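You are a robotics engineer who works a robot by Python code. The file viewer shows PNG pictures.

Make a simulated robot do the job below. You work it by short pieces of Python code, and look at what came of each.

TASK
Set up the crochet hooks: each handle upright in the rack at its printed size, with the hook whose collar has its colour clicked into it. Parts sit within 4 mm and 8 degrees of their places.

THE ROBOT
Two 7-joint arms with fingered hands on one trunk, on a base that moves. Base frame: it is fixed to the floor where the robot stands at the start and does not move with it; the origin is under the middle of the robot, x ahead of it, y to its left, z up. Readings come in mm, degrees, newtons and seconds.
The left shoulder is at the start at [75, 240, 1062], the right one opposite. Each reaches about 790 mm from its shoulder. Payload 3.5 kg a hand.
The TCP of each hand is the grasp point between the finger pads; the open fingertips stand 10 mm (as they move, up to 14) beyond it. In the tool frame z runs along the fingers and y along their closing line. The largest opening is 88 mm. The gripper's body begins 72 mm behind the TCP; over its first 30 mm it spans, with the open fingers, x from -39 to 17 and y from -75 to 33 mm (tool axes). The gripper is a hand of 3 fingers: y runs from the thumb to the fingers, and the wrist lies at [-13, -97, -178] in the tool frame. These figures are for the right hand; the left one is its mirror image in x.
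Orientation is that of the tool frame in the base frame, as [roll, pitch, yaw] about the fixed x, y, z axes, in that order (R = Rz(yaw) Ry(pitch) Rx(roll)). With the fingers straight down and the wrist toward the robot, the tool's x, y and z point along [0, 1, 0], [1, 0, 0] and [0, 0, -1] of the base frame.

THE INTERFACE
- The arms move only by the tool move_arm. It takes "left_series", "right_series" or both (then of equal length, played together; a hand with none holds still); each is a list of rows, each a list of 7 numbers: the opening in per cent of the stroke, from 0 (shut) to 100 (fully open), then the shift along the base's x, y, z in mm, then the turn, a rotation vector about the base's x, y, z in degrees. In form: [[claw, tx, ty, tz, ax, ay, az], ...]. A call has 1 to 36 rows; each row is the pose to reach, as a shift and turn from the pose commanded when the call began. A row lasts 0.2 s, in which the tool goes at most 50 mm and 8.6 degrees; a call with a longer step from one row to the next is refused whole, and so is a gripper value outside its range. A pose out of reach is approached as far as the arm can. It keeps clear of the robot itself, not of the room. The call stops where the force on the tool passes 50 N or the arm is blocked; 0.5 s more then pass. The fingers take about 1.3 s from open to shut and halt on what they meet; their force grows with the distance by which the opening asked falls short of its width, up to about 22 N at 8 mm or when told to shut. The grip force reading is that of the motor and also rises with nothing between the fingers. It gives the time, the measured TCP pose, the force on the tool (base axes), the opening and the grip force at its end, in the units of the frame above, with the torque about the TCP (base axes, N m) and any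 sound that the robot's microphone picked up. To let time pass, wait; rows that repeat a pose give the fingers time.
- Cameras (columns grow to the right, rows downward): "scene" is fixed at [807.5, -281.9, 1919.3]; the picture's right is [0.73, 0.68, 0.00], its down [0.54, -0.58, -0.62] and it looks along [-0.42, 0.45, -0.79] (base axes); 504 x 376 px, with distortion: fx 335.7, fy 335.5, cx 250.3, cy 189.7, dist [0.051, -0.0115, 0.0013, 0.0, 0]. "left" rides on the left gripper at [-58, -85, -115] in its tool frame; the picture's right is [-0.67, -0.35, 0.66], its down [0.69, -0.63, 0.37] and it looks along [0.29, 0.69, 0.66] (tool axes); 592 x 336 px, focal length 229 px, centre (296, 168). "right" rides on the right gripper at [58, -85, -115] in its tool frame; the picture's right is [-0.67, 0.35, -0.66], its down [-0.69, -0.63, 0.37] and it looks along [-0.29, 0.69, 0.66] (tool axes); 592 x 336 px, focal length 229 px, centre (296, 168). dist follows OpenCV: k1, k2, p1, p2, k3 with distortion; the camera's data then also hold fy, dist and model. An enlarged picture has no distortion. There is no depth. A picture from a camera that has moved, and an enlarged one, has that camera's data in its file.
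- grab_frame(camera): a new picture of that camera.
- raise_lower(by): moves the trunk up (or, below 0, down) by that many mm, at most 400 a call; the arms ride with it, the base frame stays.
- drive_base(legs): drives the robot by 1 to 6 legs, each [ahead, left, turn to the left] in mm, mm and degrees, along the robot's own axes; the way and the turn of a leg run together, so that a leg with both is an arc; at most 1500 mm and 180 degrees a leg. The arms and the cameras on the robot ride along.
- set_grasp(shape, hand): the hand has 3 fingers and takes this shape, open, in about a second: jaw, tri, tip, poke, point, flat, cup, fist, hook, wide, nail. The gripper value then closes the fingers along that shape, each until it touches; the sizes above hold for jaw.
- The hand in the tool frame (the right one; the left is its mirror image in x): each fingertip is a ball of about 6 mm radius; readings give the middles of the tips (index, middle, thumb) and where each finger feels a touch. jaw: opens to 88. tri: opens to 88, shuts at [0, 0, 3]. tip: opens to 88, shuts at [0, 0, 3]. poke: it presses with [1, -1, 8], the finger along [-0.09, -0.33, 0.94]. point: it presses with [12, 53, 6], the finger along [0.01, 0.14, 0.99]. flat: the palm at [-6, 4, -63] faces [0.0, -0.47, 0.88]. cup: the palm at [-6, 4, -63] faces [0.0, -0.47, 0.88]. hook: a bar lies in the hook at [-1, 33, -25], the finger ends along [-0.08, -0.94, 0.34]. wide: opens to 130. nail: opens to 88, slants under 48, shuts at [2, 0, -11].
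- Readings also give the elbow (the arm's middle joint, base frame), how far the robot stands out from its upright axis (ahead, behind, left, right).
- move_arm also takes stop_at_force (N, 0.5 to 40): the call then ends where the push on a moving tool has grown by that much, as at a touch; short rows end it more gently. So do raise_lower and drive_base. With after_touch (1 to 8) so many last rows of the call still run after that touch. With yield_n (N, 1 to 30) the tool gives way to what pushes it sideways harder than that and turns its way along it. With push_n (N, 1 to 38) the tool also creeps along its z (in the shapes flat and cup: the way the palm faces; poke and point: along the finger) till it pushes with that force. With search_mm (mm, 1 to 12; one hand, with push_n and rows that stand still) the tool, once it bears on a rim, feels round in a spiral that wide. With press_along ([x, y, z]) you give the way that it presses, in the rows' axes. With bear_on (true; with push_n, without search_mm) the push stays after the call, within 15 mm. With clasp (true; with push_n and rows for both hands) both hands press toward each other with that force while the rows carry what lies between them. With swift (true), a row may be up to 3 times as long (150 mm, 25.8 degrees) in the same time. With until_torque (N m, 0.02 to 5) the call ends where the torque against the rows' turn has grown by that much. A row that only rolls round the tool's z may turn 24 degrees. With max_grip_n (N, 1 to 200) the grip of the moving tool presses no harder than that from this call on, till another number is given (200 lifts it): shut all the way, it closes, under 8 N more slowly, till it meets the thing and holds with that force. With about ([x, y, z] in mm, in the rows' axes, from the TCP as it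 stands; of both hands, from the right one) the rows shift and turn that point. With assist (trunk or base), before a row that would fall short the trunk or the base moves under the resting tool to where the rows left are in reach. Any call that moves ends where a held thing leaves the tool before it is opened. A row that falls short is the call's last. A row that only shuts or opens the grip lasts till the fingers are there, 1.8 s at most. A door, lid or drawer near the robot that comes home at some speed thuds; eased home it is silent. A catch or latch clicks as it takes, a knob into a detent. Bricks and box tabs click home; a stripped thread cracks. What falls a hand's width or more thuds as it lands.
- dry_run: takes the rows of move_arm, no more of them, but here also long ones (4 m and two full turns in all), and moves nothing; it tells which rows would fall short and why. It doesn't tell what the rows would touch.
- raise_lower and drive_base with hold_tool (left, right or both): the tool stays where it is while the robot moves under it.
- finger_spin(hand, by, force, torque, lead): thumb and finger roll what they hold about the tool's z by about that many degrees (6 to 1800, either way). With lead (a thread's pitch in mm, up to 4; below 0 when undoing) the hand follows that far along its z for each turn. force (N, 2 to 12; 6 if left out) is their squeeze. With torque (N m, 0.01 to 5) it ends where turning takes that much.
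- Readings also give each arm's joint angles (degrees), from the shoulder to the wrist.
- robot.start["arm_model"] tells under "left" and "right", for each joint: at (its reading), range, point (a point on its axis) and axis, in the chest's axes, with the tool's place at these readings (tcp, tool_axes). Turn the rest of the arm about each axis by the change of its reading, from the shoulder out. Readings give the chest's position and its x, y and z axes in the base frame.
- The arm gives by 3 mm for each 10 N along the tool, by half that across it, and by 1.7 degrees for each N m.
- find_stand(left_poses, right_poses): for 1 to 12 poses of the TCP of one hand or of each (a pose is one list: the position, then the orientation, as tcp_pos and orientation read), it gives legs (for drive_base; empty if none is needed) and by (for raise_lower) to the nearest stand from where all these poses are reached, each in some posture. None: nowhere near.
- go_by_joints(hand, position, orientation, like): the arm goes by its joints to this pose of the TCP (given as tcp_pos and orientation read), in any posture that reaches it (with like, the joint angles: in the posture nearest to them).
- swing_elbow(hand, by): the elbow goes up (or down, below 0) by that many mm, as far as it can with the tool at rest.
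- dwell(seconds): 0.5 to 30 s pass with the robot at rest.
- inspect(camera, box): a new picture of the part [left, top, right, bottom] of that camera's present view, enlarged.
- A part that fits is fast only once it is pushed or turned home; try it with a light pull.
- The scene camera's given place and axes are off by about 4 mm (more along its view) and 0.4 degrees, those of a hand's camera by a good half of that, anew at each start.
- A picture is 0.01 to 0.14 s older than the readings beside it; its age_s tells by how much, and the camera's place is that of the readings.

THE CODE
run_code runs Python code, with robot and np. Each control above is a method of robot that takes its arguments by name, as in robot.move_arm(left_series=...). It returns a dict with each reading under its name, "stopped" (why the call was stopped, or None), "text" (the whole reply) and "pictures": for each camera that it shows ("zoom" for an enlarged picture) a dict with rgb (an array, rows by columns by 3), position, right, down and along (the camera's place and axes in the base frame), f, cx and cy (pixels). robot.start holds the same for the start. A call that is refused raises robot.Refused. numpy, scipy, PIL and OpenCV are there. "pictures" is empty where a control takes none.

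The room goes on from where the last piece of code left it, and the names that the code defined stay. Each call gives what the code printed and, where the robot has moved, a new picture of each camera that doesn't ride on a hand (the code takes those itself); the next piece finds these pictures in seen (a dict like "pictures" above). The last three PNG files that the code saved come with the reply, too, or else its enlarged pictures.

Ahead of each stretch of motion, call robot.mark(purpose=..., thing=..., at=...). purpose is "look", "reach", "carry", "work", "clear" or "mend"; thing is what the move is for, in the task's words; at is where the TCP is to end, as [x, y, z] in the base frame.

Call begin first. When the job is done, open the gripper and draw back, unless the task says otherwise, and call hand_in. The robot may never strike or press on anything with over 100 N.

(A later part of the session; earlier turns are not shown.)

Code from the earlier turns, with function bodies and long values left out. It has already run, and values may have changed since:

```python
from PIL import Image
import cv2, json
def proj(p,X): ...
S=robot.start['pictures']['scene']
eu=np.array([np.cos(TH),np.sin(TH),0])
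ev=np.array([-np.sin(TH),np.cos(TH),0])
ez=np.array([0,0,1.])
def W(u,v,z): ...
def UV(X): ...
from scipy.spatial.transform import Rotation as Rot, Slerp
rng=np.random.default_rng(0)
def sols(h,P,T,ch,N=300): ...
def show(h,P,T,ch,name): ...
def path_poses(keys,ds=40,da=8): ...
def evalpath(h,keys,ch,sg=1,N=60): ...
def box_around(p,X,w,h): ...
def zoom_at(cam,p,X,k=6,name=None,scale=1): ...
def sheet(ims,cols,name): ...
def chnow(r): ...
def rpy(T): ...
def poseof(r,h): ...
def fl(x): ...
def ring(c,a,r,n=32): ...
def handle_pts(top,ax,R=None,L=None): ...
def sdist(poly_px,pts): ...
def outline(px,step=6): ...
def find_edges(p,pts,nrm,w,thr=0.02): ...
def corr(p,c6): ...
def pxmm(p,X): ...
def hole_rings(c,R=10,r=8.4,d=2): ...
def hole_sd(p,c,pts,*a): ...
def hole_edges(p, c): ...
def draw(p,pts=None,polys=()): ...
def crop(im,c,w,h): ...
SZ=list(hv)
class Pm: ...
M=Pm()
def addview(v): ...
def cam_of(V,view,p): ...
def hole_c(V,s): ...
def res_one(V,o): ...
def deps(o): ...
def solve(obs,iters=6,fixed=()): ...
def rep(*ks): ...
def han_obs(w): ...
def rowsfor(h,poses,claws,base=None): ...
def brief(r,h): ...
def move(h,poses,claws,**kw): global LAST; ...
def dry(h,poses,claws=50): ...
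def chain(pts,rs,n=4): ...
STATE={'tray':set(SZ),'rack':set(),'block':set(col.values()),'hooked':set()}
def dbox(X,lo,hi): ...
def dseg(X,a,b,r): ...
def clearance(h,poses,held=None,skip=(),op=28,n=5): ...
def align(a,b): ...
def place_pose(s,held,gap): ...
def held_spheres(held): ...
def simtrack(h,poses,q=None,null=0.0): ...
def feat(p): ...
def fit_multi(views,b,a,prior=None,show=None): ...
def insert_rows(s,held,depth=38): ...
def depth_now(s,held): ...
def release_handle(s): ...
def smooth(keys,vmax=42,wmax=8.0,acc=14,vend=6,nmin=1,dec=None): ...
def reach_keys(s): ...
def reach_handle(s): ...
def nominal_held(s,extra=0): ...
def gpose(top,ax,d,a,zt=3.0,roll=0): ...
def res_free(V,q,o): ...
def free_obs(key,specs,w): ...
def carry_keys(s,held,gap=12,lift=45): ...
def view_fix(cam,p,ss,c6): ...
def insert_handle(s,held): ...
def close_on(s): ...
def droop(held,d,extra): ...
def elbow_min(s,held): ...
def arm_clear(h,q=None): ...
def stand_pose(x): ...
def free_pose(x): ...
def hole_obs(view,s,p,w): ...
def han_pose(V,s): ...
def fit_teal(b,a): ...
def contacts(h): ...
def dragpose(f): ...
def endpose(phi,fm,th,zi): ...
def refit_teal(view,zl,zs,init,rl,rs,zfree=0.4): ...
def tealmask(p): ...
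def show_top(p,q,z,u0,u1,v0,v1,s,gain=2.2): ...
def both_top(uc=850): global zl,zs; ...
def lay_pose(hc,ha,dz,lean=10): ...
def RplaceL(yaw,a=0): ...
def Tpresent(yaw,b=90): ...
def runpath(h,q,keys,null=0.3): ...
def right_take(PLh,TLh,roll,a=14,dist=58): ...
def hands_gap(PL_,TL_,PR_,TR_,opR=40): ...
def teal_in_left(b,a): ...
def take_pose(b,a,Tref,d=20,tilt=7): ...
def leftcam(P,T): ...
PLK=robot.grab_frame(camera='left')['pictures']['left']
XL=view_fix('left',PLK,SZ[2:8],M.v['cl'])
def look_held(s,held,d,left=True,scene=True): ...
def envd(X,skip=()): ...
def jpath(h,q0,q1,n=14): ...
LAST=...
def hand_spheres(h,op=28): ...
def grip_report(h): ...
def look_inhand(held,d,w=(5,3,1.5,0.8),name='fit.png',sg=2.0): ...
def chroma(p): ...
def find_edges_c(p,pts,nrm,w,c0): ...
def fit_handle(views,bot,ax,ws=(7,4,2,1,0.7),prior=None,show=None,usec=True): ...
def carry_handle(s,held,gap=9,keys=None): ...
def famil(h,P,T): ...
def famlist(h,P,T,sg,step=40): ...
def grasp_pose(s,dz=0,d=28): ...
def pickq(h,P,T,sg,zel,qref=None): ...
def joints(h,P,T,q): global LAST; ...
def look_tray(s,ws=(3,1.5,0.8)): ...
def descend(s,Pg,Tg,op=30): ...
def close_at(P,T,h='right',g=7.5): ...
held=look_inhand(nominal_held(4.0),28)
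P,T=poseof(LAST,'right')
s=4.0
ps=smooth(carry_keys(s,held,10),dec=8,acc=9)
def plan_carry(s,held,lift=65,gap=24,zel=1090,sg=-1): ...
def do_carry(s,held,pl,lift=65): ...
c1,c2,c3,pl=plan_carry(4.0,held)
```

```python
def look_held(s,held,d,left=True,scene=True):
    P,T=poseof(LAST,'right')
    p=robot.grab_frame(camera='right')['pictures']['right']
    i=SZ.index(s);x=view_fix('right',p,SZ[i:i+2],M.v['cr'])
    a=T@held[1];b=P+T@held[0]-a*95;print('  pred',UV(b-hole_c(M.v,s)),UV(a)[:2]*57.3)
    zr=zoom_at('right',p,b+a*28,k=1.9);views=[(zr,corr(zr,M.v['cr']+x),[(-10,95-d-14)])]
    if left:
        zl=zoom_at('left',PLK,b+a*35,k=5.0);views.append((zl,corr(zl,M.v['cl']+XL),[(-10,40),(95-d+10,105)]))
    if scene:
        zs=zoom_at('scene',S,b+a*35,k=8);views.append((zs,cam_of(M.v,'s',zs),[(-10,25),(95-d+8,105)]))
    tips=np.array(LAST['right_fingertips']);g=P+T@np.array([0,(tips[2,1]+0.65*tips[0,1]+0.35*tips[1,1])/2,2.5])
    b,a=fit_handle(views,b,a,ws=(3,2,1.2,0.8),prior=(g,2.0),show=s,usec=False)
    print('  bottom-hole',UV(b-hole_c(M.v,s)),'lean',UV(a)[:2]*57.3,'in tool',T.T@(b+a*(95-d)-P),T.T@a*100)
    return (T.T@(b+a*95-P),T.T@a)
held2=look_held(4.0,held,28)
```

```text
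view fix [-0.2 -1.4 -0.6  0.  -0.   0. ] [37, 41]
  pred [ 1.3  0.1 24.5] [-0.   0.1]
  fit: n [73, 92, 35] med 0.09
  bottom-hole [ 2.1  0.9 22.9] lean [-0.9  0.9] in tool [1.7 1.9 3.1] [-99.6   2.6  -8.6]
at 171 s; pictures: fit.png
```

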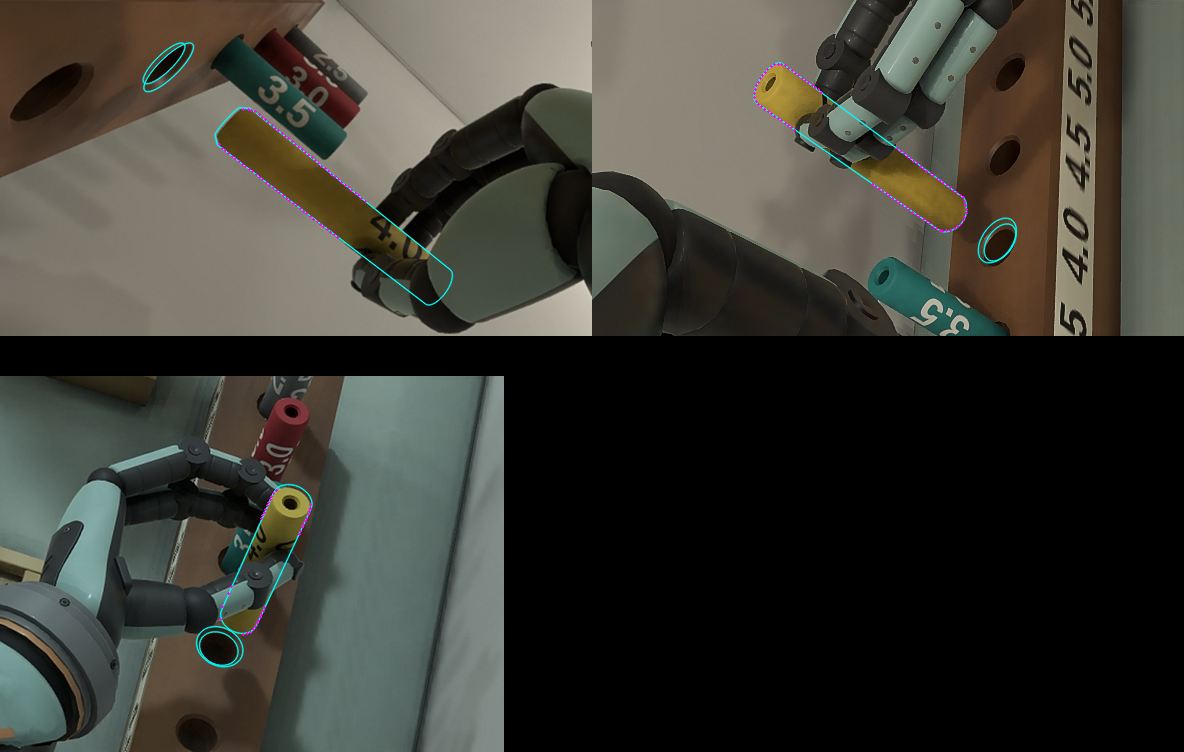

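```python
def insert_rows(s,held,depth=35):
    P,T=poseof(LAST,'right');Pp,Tp=place_pose(s,held,3.0);Pm,_=place_pose(s,held,9.0)
    ps=[(P+(Pm-P)*f,Slerp([0,1],Rot.from_matrix([T,Tp]))(f).as_matrix()) for f in (0.33,0.67,1.0)] if P[2]-Pm[2]>5 else []
    ps.append((Pp,Tp))
    for g in list(np.arange(-1,-depth+1,-4.8))+[-depth]: ps.append(place_pose(s,held,g))
    return ps
def insert_handle(s,held,depth=35):
    ps=insert_rows(s,held,depth)
    d=dry('right',ps,0);assert d.startswith('every row is in reach'),d
    r=move('right',ps,0,stop_at_force=6);dp=depth_now(s,held);print('  depth',dp);return dp,r['stopped']
def release_handle(s):
    P,T=poseof(LAST,'right');d=-T[:,2].copy();d[2]=0;d/=np.linalg.norm(d)
    Pe=P+d*34+ez*30
    ps=[(P,T)]+smooth([(P,T),(P+d*14+ez*7,T),(Pe,T)],vend=14)
    robot.mark(purpose='clear',thing=f'handle {s}',at=fl(Pe))
    r=move('right',ps,29);STATE['rack'].add(s);return r
held=held2
dp,st=insert_handle(4.0,held)
if dp[2]<-31: release_handle(4.0)
z1=zoom_at('scene',S,hole_c(M.v,4.0)+ez*30,k=5)
z2=zoom_at('left',PLK,hole_c(M.v,4.0)+ez*30,k=3)
sheet([z1['rgb'],z2['rgb']],2,'a.png')
```

```text
t 174.2 stop None uvz [770.8 126.  904.5] F [-0.6  1.5  0. ] w 15.6 g 7.3 q [ 94.  42. -94. 104. -52. -28.  65.] elb [ 602. -303. 1043.]
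   > right_touch: [[4.8, 9.4, 3.5], [-8.7, 9.0, 3.6], [0.6, -6.0, 1.4]]
   > right joints allow a turn about the tool's z of: [150.0, -70.0]
  depth [ -1.4  -0.6 -34.3]
 t 176.2 stop None uvz [741.4 109.2 933.4] F [-0.2 -1.4  0.2] w 27.2 g 0.1 q [ 99.  48. -97. 114. -42. -33.  60.] elb [ 597. -325. 1076.]
   > right joints allow a turn about the tool's z of: [150.0, -80.0]
at 176 s; pictures: scene, a.png
```

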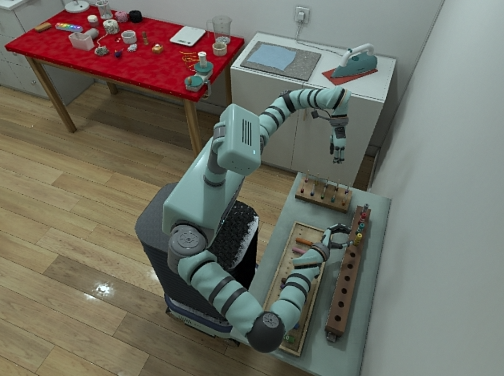

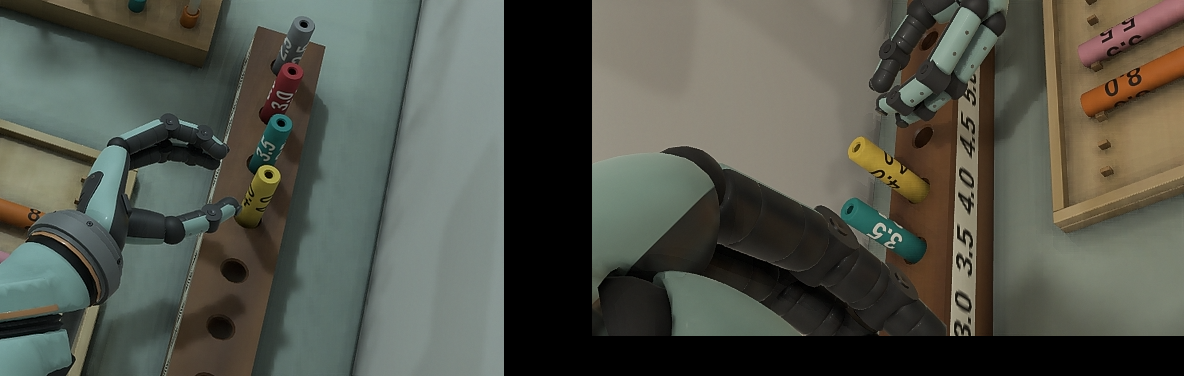

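```python
s=4.5;t,ax=han_pose(M.v,s);print(UV(t),UV(t-ax*95),UV(ax))
z=zoom_at('scene',S,t-ax*45,k=7);q=cam_of(M.v,'s',z)
Pg,Tg=grasp_pose(s)
tp=[Pg+Tg@np.array(x) for x in ([5.5,17,3.3],[-8.7,18,3.3],[0,-17,2.1])]
im=draw(z,np.zeros((0,2)),[proj(q,handle_pts(t,ax))]+[proj(q,ring(c,ez,6)) for c in tp])
sheet([im,z['rgb']],2,'a.png')
print(UV(Pg),clearance('right',[(Pg,Tg)],skip=('tray4.5',),n=6,op=26))
```

```text
[ 671.6 -124.3  835.6] [ 579.6 -100.5  835.6] [ 1.  -0.3  0. ]
[ 644.7 -117.2  838.3] [('middle', 'trayfloor', 1, 0), ('index', 'tray6.0', 1, 0), ('thumb', 'trayfloor', 1, 0), ('index', 'trayfloor', 1, 0), ('middle', 'tray6.0', 4, 0), ('middle', 'table', 9, 0)]
at 176 s; pictures: a.png
```

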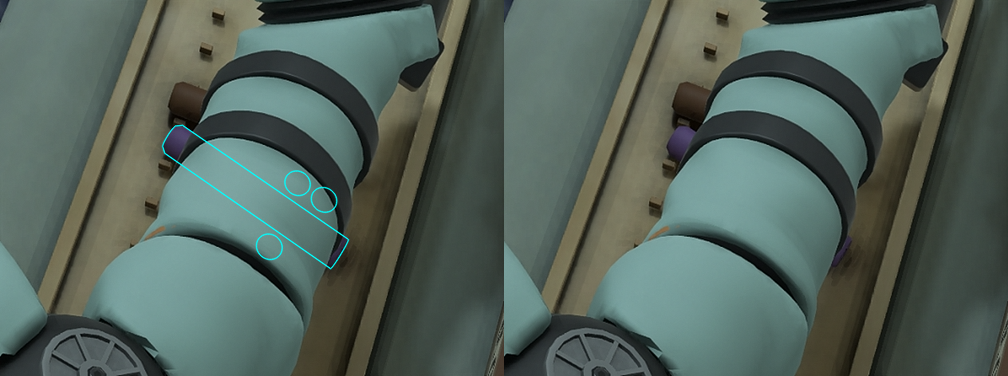

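```python
def go_above(s,zel=1060,h=42):
    Pg,Tg=grasp_pose(s);Ph=Pg+ez*h;q0=np.array(LAST['right_joint angles'])
    q1=pickq('right',Ph,Tg,1,zel);jp=jpath('right',q0,q1,21)
    cl=clearance('right',jp,n=3,op=30);ac=min(arm_clear('right',q0+(q1-q0)*t)[0] for t in np.linspace(0,1,6))
    print(q1.round(0),cl,ac,[round(p[2]) for p,_ in jp[::2]])
    assert cl[0][2]>=12 and ac[0]>=20
    robot.mark(purpose='reach',thing=f'handle {s}',at=fl(Pg))
    return joints('right',Ph,Tg,q1)
r=go_above(4.5)
tt=look_tray(4.5)
```

```text
[ 73.  77. -56. 123. -94.  62. 147.] [('thumb', 'tray4.5', 26, 19), ('thumb', 'tray6.0', 27, 17), ('middle', 'tray6.0', 28, 19)] (73, 'tray6.0') [934, 930, 926, 920, 914, 906, 899, 891, 885, 881, 879]
 t 178.4 stop None uvz [ 644.2 -118.6  880.5] F [-0.2  0.5 -0.3] w 27.1 g 0.0 q [ 72.  77. -54. 124. -94.  63. 147.] elb [ 483. -463. 1060.]
  fit: n [128] med 0.07
  seen top [ 670.6 -126.7  838. ] model [ 671.6 -124.3  835.6] grasp pt diff [-1.  -2.2  1.9] axis [ 55.4 -14.7   1. ]
at 178 s; pictures: scene, fit.png
```

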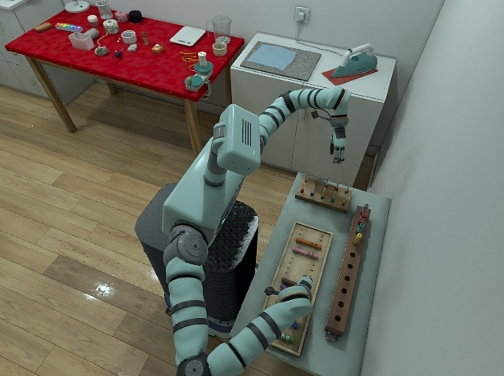

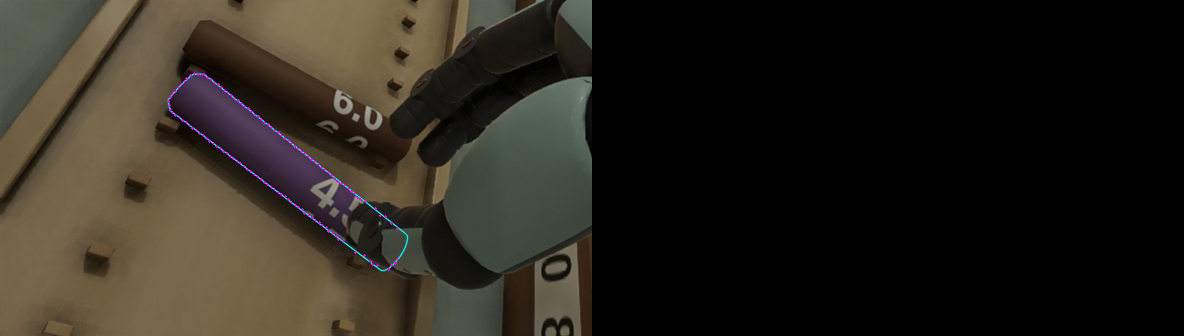

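```python
s=4.5;t,ax=han_pose(M.v,s);b=t-ax*95
p=robot.grab_frame(camera='right')['pictures']['right']
zr=zoom_at('right',p,b+ax*55,k=2.2);qr=corr(zr,M.v['cr'])
zs=zoom_at('scene',S,b+ax*48,k=8);qs=cam_of(M.v,'s',zs)
Pg,Tg=grasp_pose(s);tp=[Pg+Tg@np.array(x) for x in ([5.5,17,3.3],[-8.7,18,3.3],[0,-17,2.1])]
t6,a6=han_pose(M.v,6.0)
sheet([draw(zr,np.zeros((0,2)),[proj(qr,handle_pts(t,ax)),proj(qr,handle_pts(t6,a6))]+[proj(qr,ring(c,ez,6)) for c in tp]),draw(zs,np.zeros((0,2)),[proj(qs,handle_pts(t,ax))]+[proj(qs,ring(c,ez,6)) for c in tp])],2,'a.png')
tt6=look_tray(6.0)
```

```text
fit: n [100] med 0.16
  seen top [667.3 -82.7 836.6] model [669.1 -78.4 835.6] grasp pt diff [-1.3 -0.6 -3.4] axis [56.2 -6.8  9.1]
at 178 s; pictures: a.png, fit.png
```

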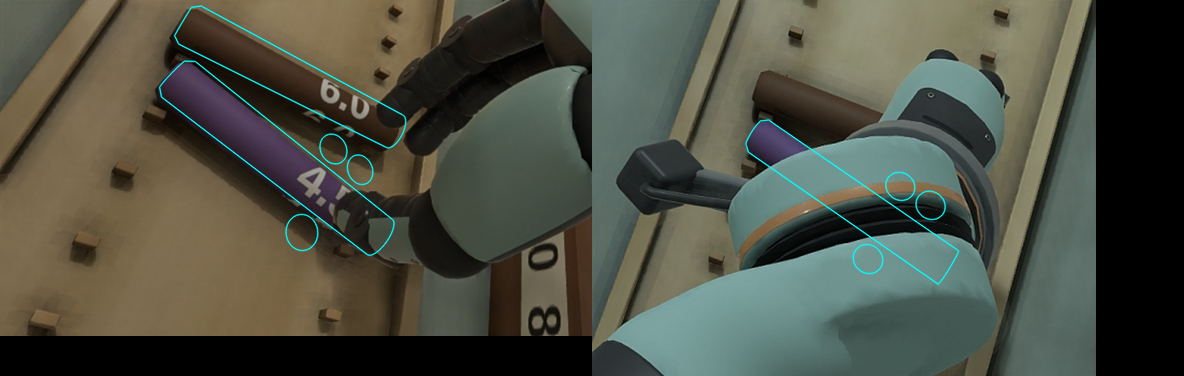

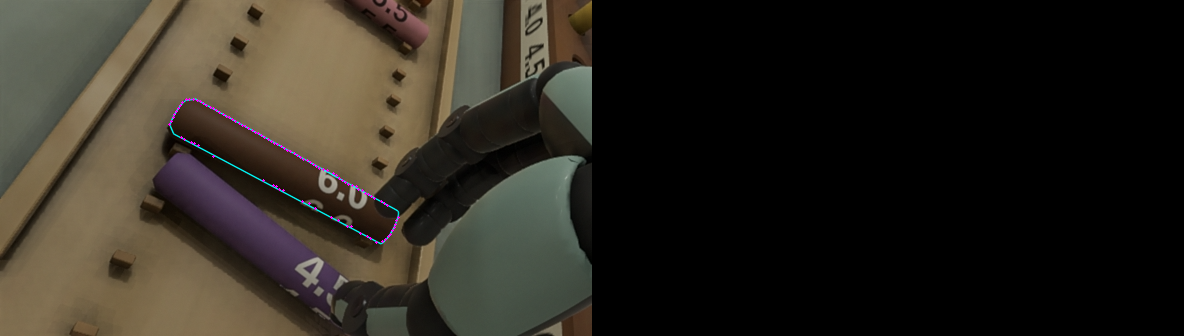

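```python
Pg,Tg=grasp_pose(4.5);Pg2=Pg-Tg[:,1]*1.0
r=descend(4.5,Pg2,Tg,26)
print(UV(Pg2),LAST['right_fingertips'])
```

```text
t 181.8 stop stopped in row 11 (right hand): the force on the tool changed by as much as was asked; the commanded pose now lies on the row's line, as far along as the tool got uvz [ 645.1 -116.1  837.6] F [ 0.4 -0.7  2.4] w 24.9 g 0.0 q [ 67.  75. -57. 123. -99.  59. 147.] elb [ 484. -459. 1035.]
   > right_touch: [-, [-13.0, 14.4, 8.7], [2.7, -20.6, 9.8]]
   > right joints allow a turn about the tool's z of: [10.0, -340.0]
   > stopped in row 11 (right hand): the force on the tool changed by as much as was asked; the commanded pose now lies on the row's line, as far along as the tool got
[ 644.5 -118.2  838.3] [[5.6, 17.2, 2.9], [-9.9, 16.4, 3.0], [0.2, -18.2, 1.8]]
at 182 s; pictures: scene
```

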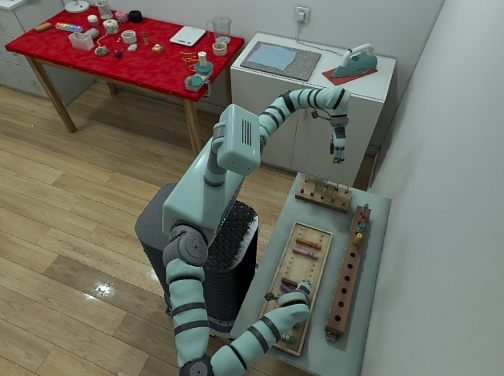

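```python
P,T=poseof(LAST,'right')
ok=close_at(P+ez*0.6,T)
held=look_inhand(nominal_held(4.5),28)
c1,c2,c3,pl=plan_carry(4.5,held)
```

```text
t 183.4 stop None uvz [ 646.6 -116.9  839.2] F [0.  0.  0.9] w 18.7 g 7.2 q [ 68.  75. -56. 123. -99.  59. 147.] elb [ 485. -463. 1038.]
   > left_mean force: [0.0, 0.18, -0.09]
   > right_mean force: [-0.38, 0.01, 0.2]
   > right_touch: [[5.0, 8.5, 1.9], [-12.0, 9.4, 4.2], [0.3, -7.3, 2.5]]
   > right joints allow a turn about the tool's z of: [10.0, -340.0]
  tips [[5.3, 12.8, 2.4], [-8.7, 14.0, 3.7], [0.1, -12.2, 1.1]] contact minus tip z [-0.5  0.5  1.4] mean 0.6 span 25.4
  fit: n [79] med 0.17
  in tool: top [-27.9   1.    1.1] axis [-99.8   2.4  -5.4] tilt 3.1 axis at x=0 [0.  0.3 2.6]
[ 74.  77. -53. 123. -93.  66. 146.] [100.  53. -95. 111. -56. -27.  72.] [('held', 'rack', 10, 20), ('held', 'rack4.0', 29, 23), ('index', 'rack4.0', 31, 23)] | end (array([ 92.,  49., -96., 106., -65., -30.,  76.]), array([ 589., -337., 1046.]), np.float64(0.0)) (91, 'rack') (33, 'tray6.0') [('cam', 'rimfar', 2, 0), ('cam', 'trayfloor', 8, 0), ('cam', 'table', 10, 0)]
at 183 s; pictures: scene, fit.png
```

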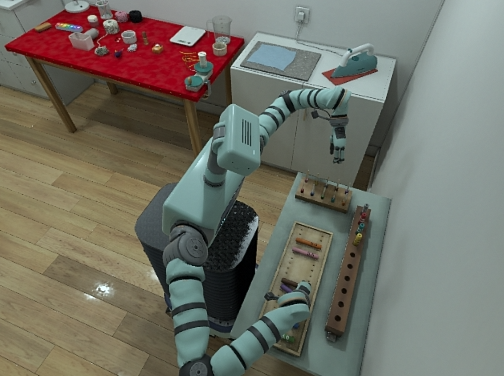

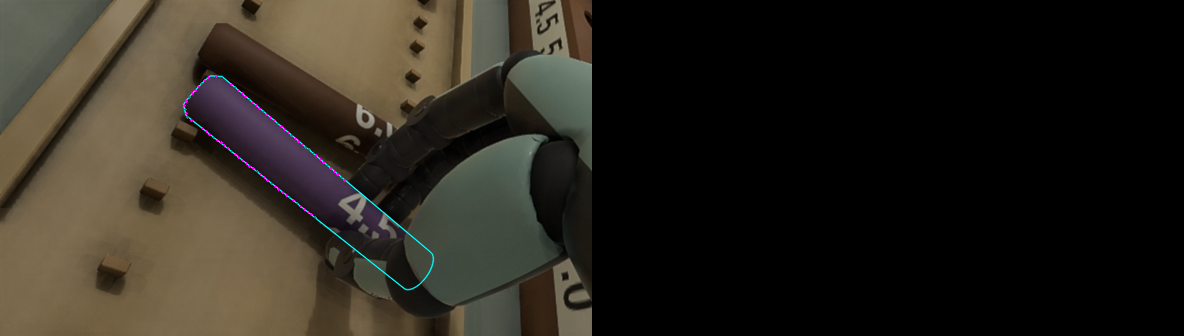

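```python
c1,c2,c3,pl=plan_carry(4.5,held,gap=27)
assert c1>=10 and c2>=20
do_carry(4.5,held,pl)
held2=look_held(4.5,held,28)
```

```text
[ 74.  77. -53. 123. -93.  66. 146.] [ 99.  53. -94. 111. -55. -26.  71.] [('held', 'rack', 13, 20), ('held', 'rack4.0', 29, 23), ('index', 'rack4.0', 33, 23)] | end (array([ 91.,  49., -95., 106., -65., -29.,  75.]), array([ 588., -339., 1043.]), np.float64(0.0)) (94, 'rack') (32, 'tray6.0') [('cam', 'rimfar', 2, 0), ('cam', 'trayfloor', 8, 0), ('cam', 'table', 10, 0)]
 t 185.4 stop None uvz [ 645.1 -116.8  904.1] F [ 0.5 -0.5  0.3] w 18.9 g 7.4 q [ 74.  78. -52. 124. -93.  66. 147.] elb [ 483. -458. 1066.]
   > right_touch: [[4.7, 9.3, 2.2], [-10.2, 8.8, 1.7], [0.9, -7.6, 0.6]]
   > right joints allow a turn about the tool's z of: [10.0, -330.0]
  tips [[5.3, 12.8, 2.4], [-10.9, 12.7, 2.6], [0.8, -11.7, 0.7]] contact minus tip z [-0.2 -0.9 -0.1] mean -0.3 span 24.5
Traceback (most recent call last):
  File "code131", line 3, in <module>
    do_carry(4.5,held,pl)
    ~~~~~~~~^^^^^^^^^^^^^
  File "code123", line 17, in do_carry
    r=joints('right',Pp,Tp,q1);return grip_report('right')
  File "code118", line 10, in joints
    r=robot.go_by_joints(hand=h,position=fl(P),orientation=fl(rpy(T)),like=fl(q));LAST=r;brief(r,h);return r
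Refused: it found no way there; nothing moved
at 185 s; pictures: scene
```

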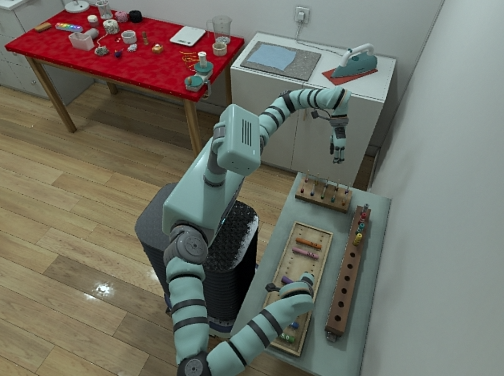

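```python
held=look_inhand(held,28)
done=False
for gap,zel in ((38,1090),(38,1130),(50,1100),(38,1060)):
    c1,c2,c3,pl=plan_carry(4.5,held,lift=0.1,gap=gap,zel=zel)
    if c1<10 or c2<20: continue
    try:
        r=joints('right',*pl);done=True;break
    except robot.Refused as e: print('refused',e)
grip_report('right')
if done: held2=look_held(4.5,held,28)
```

```text
fit: n [84] med 0.12
  in tool: top [-27.1  -2.   -4.5] axis [-98.7  -2.3 -15.7] tilt 9.0 axis at x=0 [ 0.  -1.4 -0.2]
[ 74.  77. -52. 123. -93.  66. 147.] [ 98.  54. -86. 111. -28. -14.  41.] [('held', 'rack4.0', 29, 23), ('held', 'rack', 33, 21), ('index', 'rack4.0', 40, 23)] | end (array([ 84.,  49., -82., 107., -38., -12.,  38.]), array([ 581., -347., 1018.]), np.float64(0.0)) (121, 'rack') (52, 'tray6.0') [('middle', 'rack4.0', 9, 0), ('index', 'rack4.0', 11, 0), ('cam', 'rimfar', 15, 0)]
 t 188.2 stop None uvz [773.6  86.7 974.9] F [ 0.1  0.4 -0.4] w 14.8 g 6.8 q [ 99.  54. -87. 112. -27. -15.  40.] elb [ 581. -347. 1096.]
   > right_touch: [[4.8, 9.8, 2.3], [-8.5, 8.6, 2.7], [-0.2, -7.5, 1.9]]
  tips [[5.0, 11.9, 2.2], [-8.6, 13.2, 2.7], [0.7, -10.6, 2.1]] contact minus tip z [ 0.1  0.  -0.2] mean -0.1 span 23.0
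  view fix [ 0.3  0.4 -0.3 -0.1  0.   0. ] [41, 48]
  pred [ 0.   0.9 37.5] [-0.1  0.4]
  fit: n [83, 42, 37] med 0.12
  bottom-hole [ 2.3  2.6 36.5] lean [-1.1 -0.8] in tool [ 1.3 -1.6  1.2] [-98.3  -3.3 -18.2]
at 188 s; pictures: scene, fit.png
```

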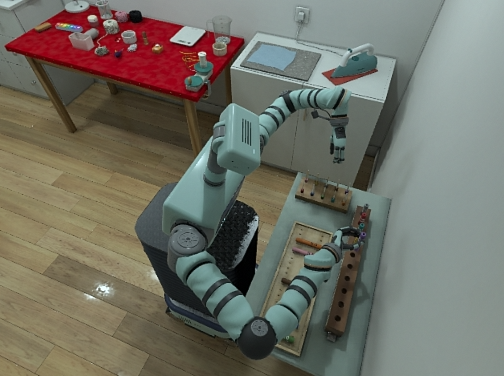

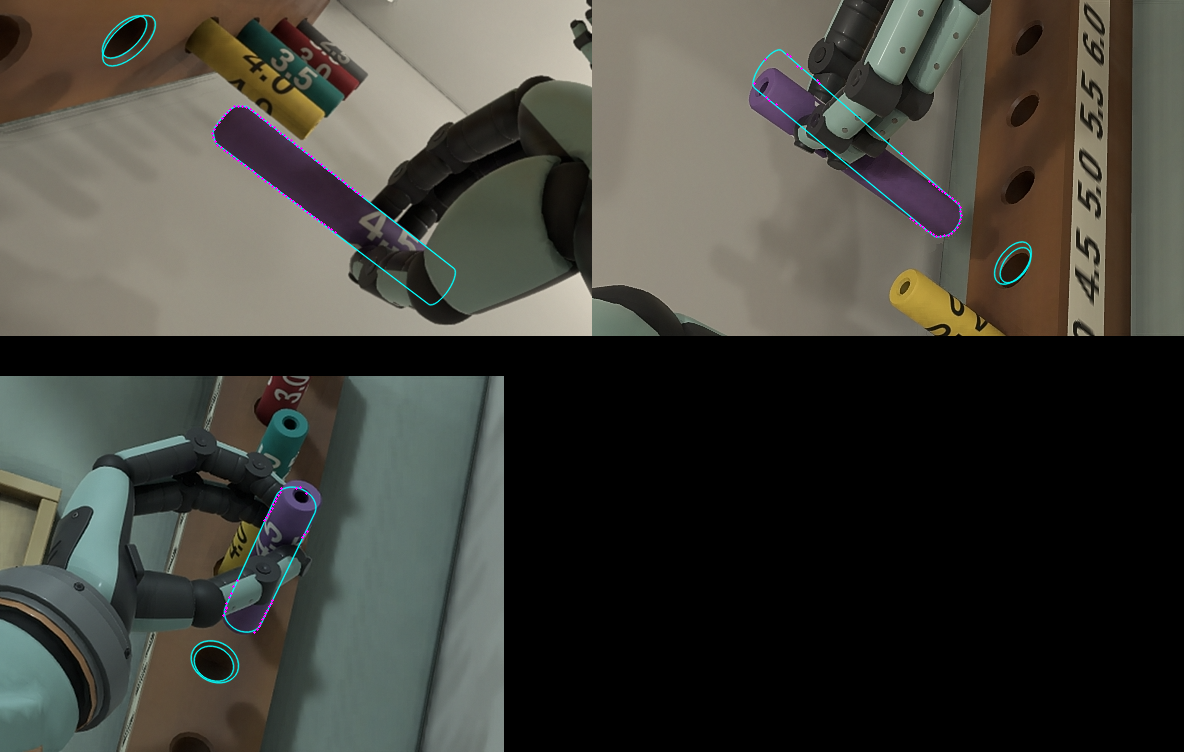

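```python
h0=(np.array([-27.9,1.0,1.1]),np.array([-99.8,2.4,-5.4])/np.linalg.norm([-99.8,2.4,-5.4]))
held2=look_held(4.5,h0,28)
```

```text
view fix [ 0.4  0.4 -0.4 -0.1  0.   0. ] [41, 48]
  pred [-2.9 -2.4 37.9] [3.7 5.7]
  fit: n [73, 59, 30] med 0.13
  bottom-hole [ 0.8 -1.3 36.1] lean [1.3 5.7] in tool [1.5 1.  4.1] [-99.5   4.6  -9.1]
at 188 s; pictures: fit.png
```

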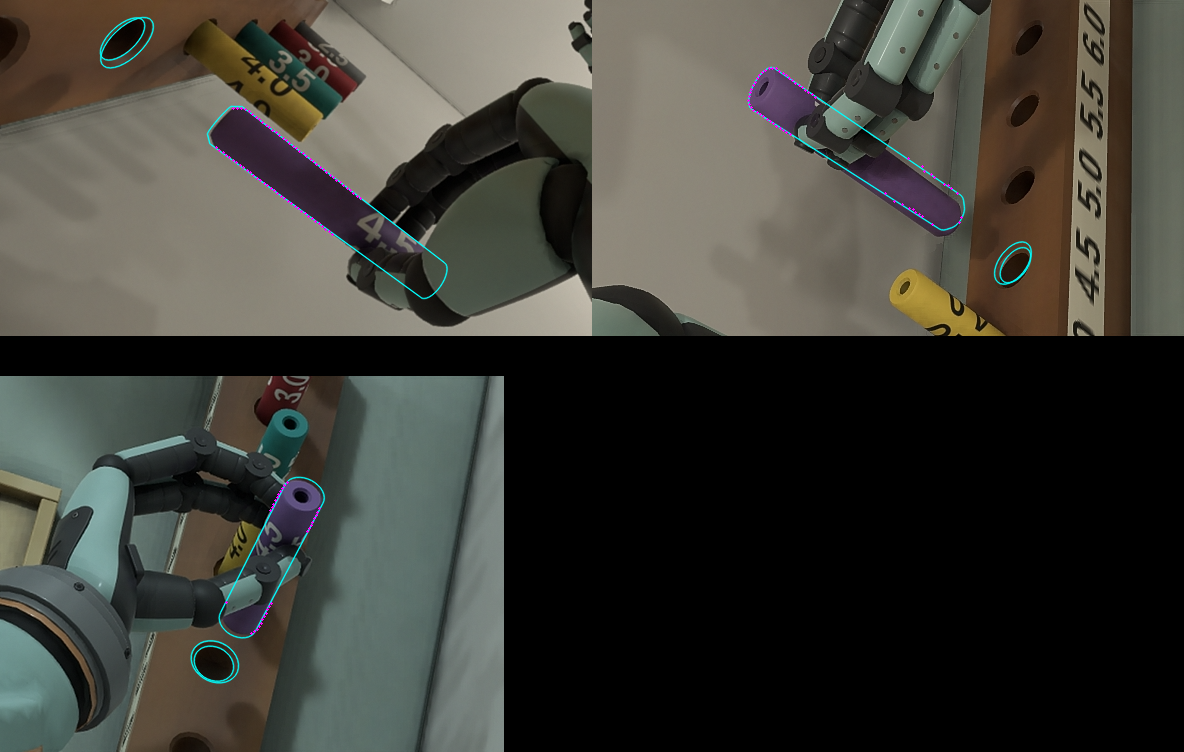

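```python
import io,contextlib
def score(views,b1,a1):
    sc=0
    for p,q,rn in views:
        kk=pxmm(q,b1+a1*45);hp=proj(q,handle_pts(b1+a1*95,a1));pts,nr=outline(hp,max(3,kk*1.5))
        e=find_edges(p,pts,nr,max(2.5,kk*0.9),0.010)
        if len(e): sc+=np.exp(-(sdist(hp,e)/kk/0.4)**2).sum()
    return sc
def fit_best(views,b,a,prior,show,n=14,sb=3.0,st=2.0):
    res=[];top=b+a*95
    for k in range(n):
        b0=b+(k>0)*sb*(eu*rng.normal()+ev*rng.normal());t0=top+(k>0)*st*(eu*rng.normal()+ev*rng.normal());a0=(t0-b0)/np.linalg.norm(t0-b0)
        with contextlib.redirect_stdout(io.StringIO()): b1,a1=fit_handle(views,b0,a0,ws=(3,1.8,1.0),prior=prior,usec=False)
        res.append((score(views,b1,a1),b1,a1))
    res.sort(key=lambda x:-x[0]);print('  scores',[round(x[0]) for x in res])
    return fit_handle(views,res[0][1],res[0][2],ws=(1.0,0.8),prior=prior,show=show,usec=False)
def look_held(s,held,d,left=True,scene=True,n=10):
    P,T=poseof(LAST,'right')
    p=robot.grab_frame(camera='right')['pictures']['right']
    i=SZ.index(s);x=view_fix('right',p,SZ[i:i+2],M.v['cr'])
    a=T@held[1];b=P+T@held[0]-a*95;print('  pred',UV(b-hole_c(M.v,s)),UV(a)[:2]*57.3)
    zr=zoom_at('right',p,b+a*22,k=1.8);views=[(zr,corr(zr,M.v['cr']+x),[(-10,95-d-14)])]
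    if left:
        zl=zoom_at('left',PLK,b+a*35,k=5.0);views.append((zl,corr(zl,M.v['cl']+XL),[(-10,40),(95-d+10,105)]))
    if scene:
        zs=zoom_at('scene',S,b+a*35,k=8);views.append((zs,cam_of(M.v,'s',zs),[(-10,25),(95-d+8,105)]))
    tips=np.array(LAST['right_fingertips']);g=P+T@np.array([0,(tips[2,1]+0.65*tips[0,1]+0.35*tips[1,1])/2,2.5])
    b,a=fit_best(views,b,a,(g,2.0),s,n)
    print('  bottom-hole',UV(b-hole_c(M.v,s)),'lean',UV(a)[:2]*57.3,'in tool',T.T@(b+a*(95-d)-P),T.T@a*100)
    return (T.T@(b+a*95-P),T.T@a)
P,T=poseof(LAST,'right')
bb=hole_c(M.v,4.5)+eu*2.3+ev*2.6+ez*36.5;tp_=P+T@held2[0];aa=(tp_-bb)/np.linalg.norm(tp_-bb)
held3=look_held(4.5,(T.T@(bb+aa*95-P),T.T@aa),28)
```

```text
view fix [ 0.3  0.4 -0.3 -0.1  0.   0. ] [41, 48]
  pred [ 2.3  2.6 36.5] [0.4 3.4]
  scores [220, 219, 216, 216, 216, 216, 216, 216, 201, 201]
  fit: n [85, 95, 42] med 0.12
  bottom-hole [ 2.3  1.8 36.1] lean [0.2 3.8] in tool [1.2 1.6 4.7] [-99.2   2.6 -12.4]
at 188 s; pictures: fit.png
```

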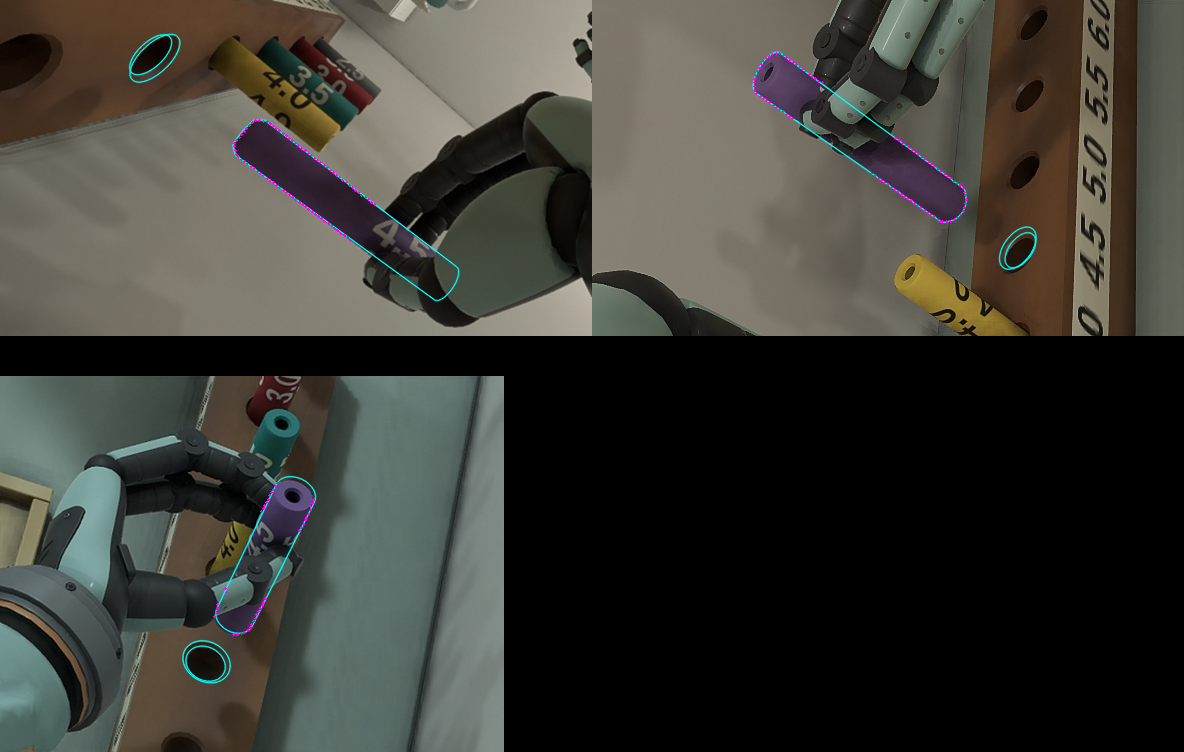

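```python
held=held3
ps=insert_rows(4.5,held);o=simtrack('right',ps);print(o[-1],arm_clear('right',o[-1][0])[0],clearance('right',ps,n=3,op=29))
assert arm_clear('right',o[-1][0])[0][0]>15
dp,st=insert_handle(4.5,held)
if dp[2]<-31: release_handle(4.5)
def look_rack(s):
    z1=zoom_at('scene',S,hole_c(M.v,s)+ez*30,k=5)
    z2=zoom_at('left',PLK,hole_c(M.v,s)+ez*30,k=3)
    sheet([z1['rgb'],z2['rgb']],2,'a.png')
look_rack(4.5)
```

```text
(array([ 77.,  48., -75., 107., -44., -10.,  38.]), array([ 569., -356.,  990.]), np.float64(0.0)) (46, 'tray6.0') [('cam', 'rimfar', 7, 11), ('cam', 'trayfloor', 14, 11), ('middle', 'rack4.0', 17, 9)]
 t 192.1 stop None uvz [771.4  79.5 902.7] F [-0.2  0.6  0.7] w 14.8 g 7.9 q [ 76.  49. -74. 108. -43. -10.  37.] elb [ 568. -359.  988.]
   > right_touch: [[4.3, 10.0, 3.2], [-10.5, 9.2, 3.4], [-0.4, -6.1, 2.3]]
   > right joints allow a turn about the tool's z of: [80.0, -90.0]
  depth [  0.4  -0.5 -36. ]
 t 194.1 stop None uvz [741.1  62.2 933.6] F [-0.5 -0.1  0.1] w 24.0 g 0.1 q [ 82.  56. -78. 118. -34. -16.  37.] elb [ 557. -385. 1028.]
   > right joints allow a turn about the tool's z of: [90.0, -90.0]
at 194 s; pictures: scene, a.png
```

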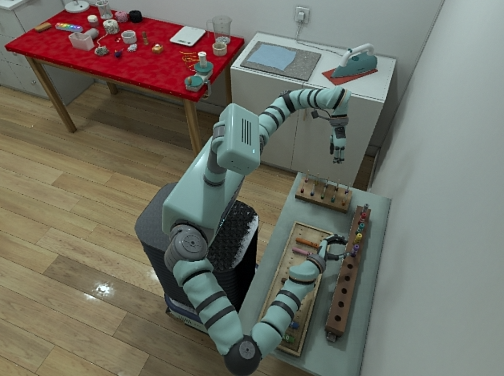

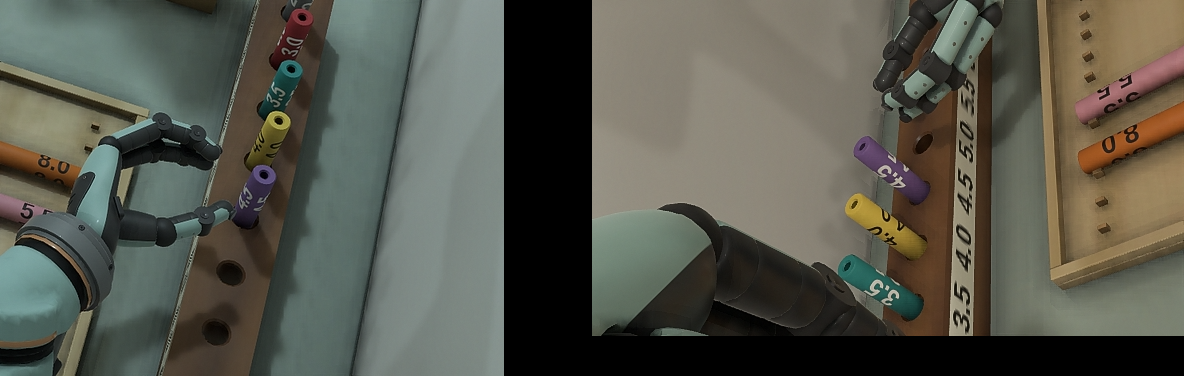

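```python
Pg,Tg=grasp_pose(5.0);print(clearance('right',[(Pg,Tg)],skip=('tray5.0',),n=8,op=26))
r=go_above(5.0)
tt=look_tray(5.0)
```

```text
[('thumb', 'rimR', -1, 0), ('middle', 'trayfloor', 1, 0), ('thumb', 'trayfloor', 1, 0), ('index', 'trayfloor', 1, 0), ('middle', 'tray7.0', 5, 0), ('index', 'tray7.0', 6, 0), ('middle', 'table', 9, 0), ('thumb', 'table', 9, 0)]
[ 53.  86. -37. 110. -80.  84.  97.] [('thumb', 'tray7.0', 17, 17), ('thumb', 'rack', 17, 10), ('thumb', 'tray5.0', 20, 19)] (84, 'tray6.0') [932, 927, 920, 912, 902, 892, 883, 876, 871, 871, 876]
 t 196.2 stop None uvz [ 644.2 -249.6  880. ] F [0.1 0.2 0.2] w 24.0 g 0.0 q [ 53.  88. -37. 110. -79.  84.  96.] elb [ 414. -495. 1063.]
  fit: n [130] med 0.07
  seen top [ 671.3 -248.2  834. ] model [ 671.2 -249.   835.6] grasp pt diff [ 0.2  0.3 -0.8] axis [57.3  1.4 -1.6]
at 196 s; pictures: scene, fit.png
```

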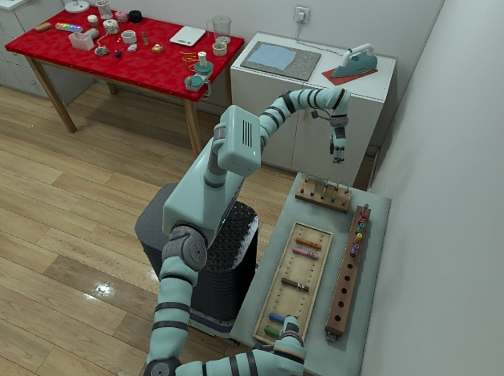

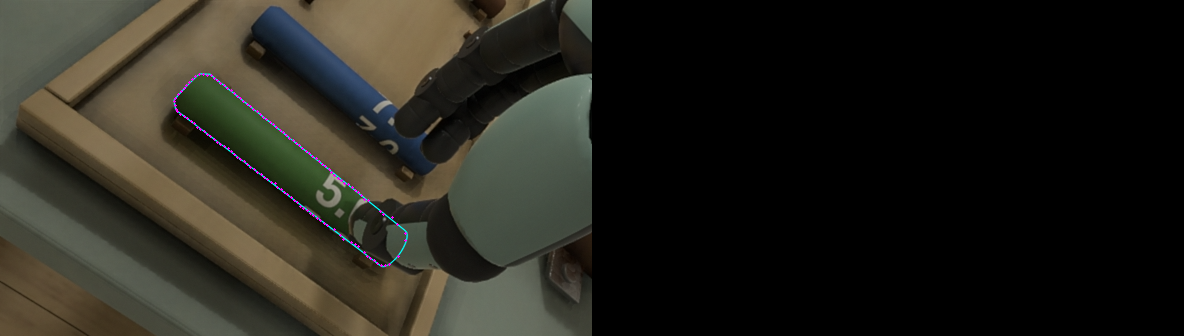

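```python
p=robot.grab_frame(camera='right')['pictures']['right']
z=zoom_at('right',p,W(625,-270,835),k=3.5);q=corr(z,M.v['cr'])
im=np.ascontiguousarray(z['rgb'].copy())
for v_,c in ((-270,(255,0,0)),(-275,(255,255,0)),(-280,(0,255,255)),(-285,(255,0,255))):
    for u_ in range(560,690,10):
        x=proj(q,W(u_,v_,835.5))[0];cv2.circle(im,(int(round(x[0])),int(round(x[1]))),1,c,-1)
Image.fromarray(im).resize((1184,672),Image.LANCZOS).save('a.png')
print(hand_spheres('right',24)['thumb'].round(1))
```

```text
[[  0.  -18.    2.    6.5]
 [  0.  -21.3  -2.7   7. ]
 [  0.  -24.7  -7.3   7.5]
 [  0.  -28.  -12.    8. ]
 [  0.  -28.  -12.    8. ]
 [  0.  -30.7 -20.7   8.7]
 [  0.  -33.3 -29.3   9.3]
 [  0.  -36.  -38.   10. ]
 [  0.  -36.  -38.   10. ]
 [  0.  -37.3 -52.   11.7]
 [  0.  -38.7 -66.   13.3]
 [  0.  -40.  -80.   15. ]]
at 196 s; pictures: a.png
```

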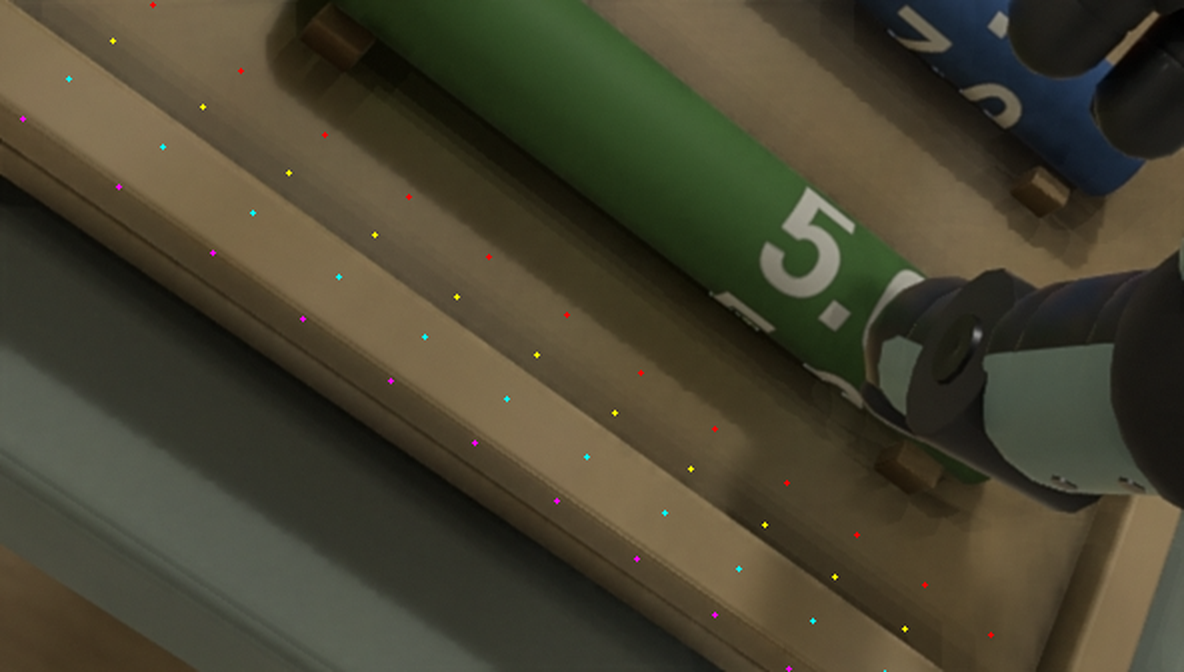

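```python
Pg,Tg=grasp_pose(5.0);Pg2=Pg+ev*0.6
r=descend(5.0,Pg2,Tg,29)
print(UV(Pg2),LAST['right_fingertips'])
P,T=poseof(LAST,'right')
assert P[2]<839.6
ok=close_at(P+ez*0.5,T)
held=look_inhand(nominal_held(5.0),28)
for zel in (1090,1130):
    c1,c2,c3,pl=plan_carry(5.0,held,gap=34,zel=zel)
```

```text
t 199.6 stop stopped in row 11 (right hand): the force on the tool changed by as much as was asked; the commanded pose now lies on the row's line, as far along as the tool got uvz [ 642.5 -247.9  839.2] F [-0.6  1.   1.2] w 26.0 g 0.0 q [ 49.  86. -39. 110. -81.  79.  96.] elb [ 422. -496. 1043.]
   > right_touch: [-, [-13.4, 17.1, 10.2], -]
   > right joints allow a turn about the tool's z of: [50.0, -300.0]
   > stopped in row 11 (right hand): the force on the tool changed by as much as was asked; the commanded pose now lies on the row's line, as far along as the tool got
[ 643.4 -248.4  838.3] [[4.6, 17.9, 2.7], [-8.4, 19.7, 3.1], [0.4, -19.2, 2.6]]
 t 201.9 stop None uvz [ 643.4 -248.2  838.9] F [0.  0.3 1.7] w 15.3 g 7.0 q [ 50.  86. -39. 110. -81.  79.  97.] elb [ 422. -496. 1043.]
   > left_mean force: [-0.2, -0.05, 0.15]
   > right_mean force: [-0.11, 0.39, 0.69]
   > right_touch: [[4.6, 7.1, 3.2], [-9.5, 8.0, 1.3], [1.2, -8.2, 2.0]]
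   > right joints allow a turn about the tool's z of: [50.0, -300.0]
  tips [[5.4, 11.9, 3.2], [-9.2, 13.0, 3.1], [0.6, -12.0, 1.6]] contact minus tip z [ 0.  -1.8  0.4] mean -0.1 span 24.3
  fit: n [82] med 0.13
  in tool: top [-29.8   0.1   0.3] axis [-99.6   0.6  -8.7] tilt 5.0 axis at x=0 [ 0.  -0.1  2.9]
[ 56.  88. -36. 110. -79.  86.  98.] [ 97.  62. -90. 115. -65. -19.  76.] [('held', 'rack', -6, 15), ('held', 'rimfar', 16, 9), ('thumb', 'rack', 17, 8)] | end (array([ 88.,  57., -91., 110., -75., -23.,  81.]), array([ 567., -379., 1042.]), np.float64(0.0)) (104, 'rack') (51, 'rimfar') [('cam', 'rimfar', 3, 0), ('cam', 'trayfloor', 10, 0), ('middle', 'rack4.5', 13, 0)]
[ 56.  88. -36. 110. -79.  86.  98.] [ 108.   61. -105.  115.  -65.  -29.   88.] [('held', 'rack', -8, 15), ('thumb', 'rack', 13, 8), ('held', 'rimfar', 14, 8)] | end (array([ 100.,   55., -107.,  110.,  -70.,  -35.,   88.]), array([ 580., -359., 1086.]), np.float64(0.0)) (104, 'rack') (48, 'rimfar') [('cam', 'rimfar', 3, 0), ('cam', 'trayfloor', 10, 0), ('middle', 'rack4.5', 13, 0)]
at 202 s; pictures: scene, fit.png
```

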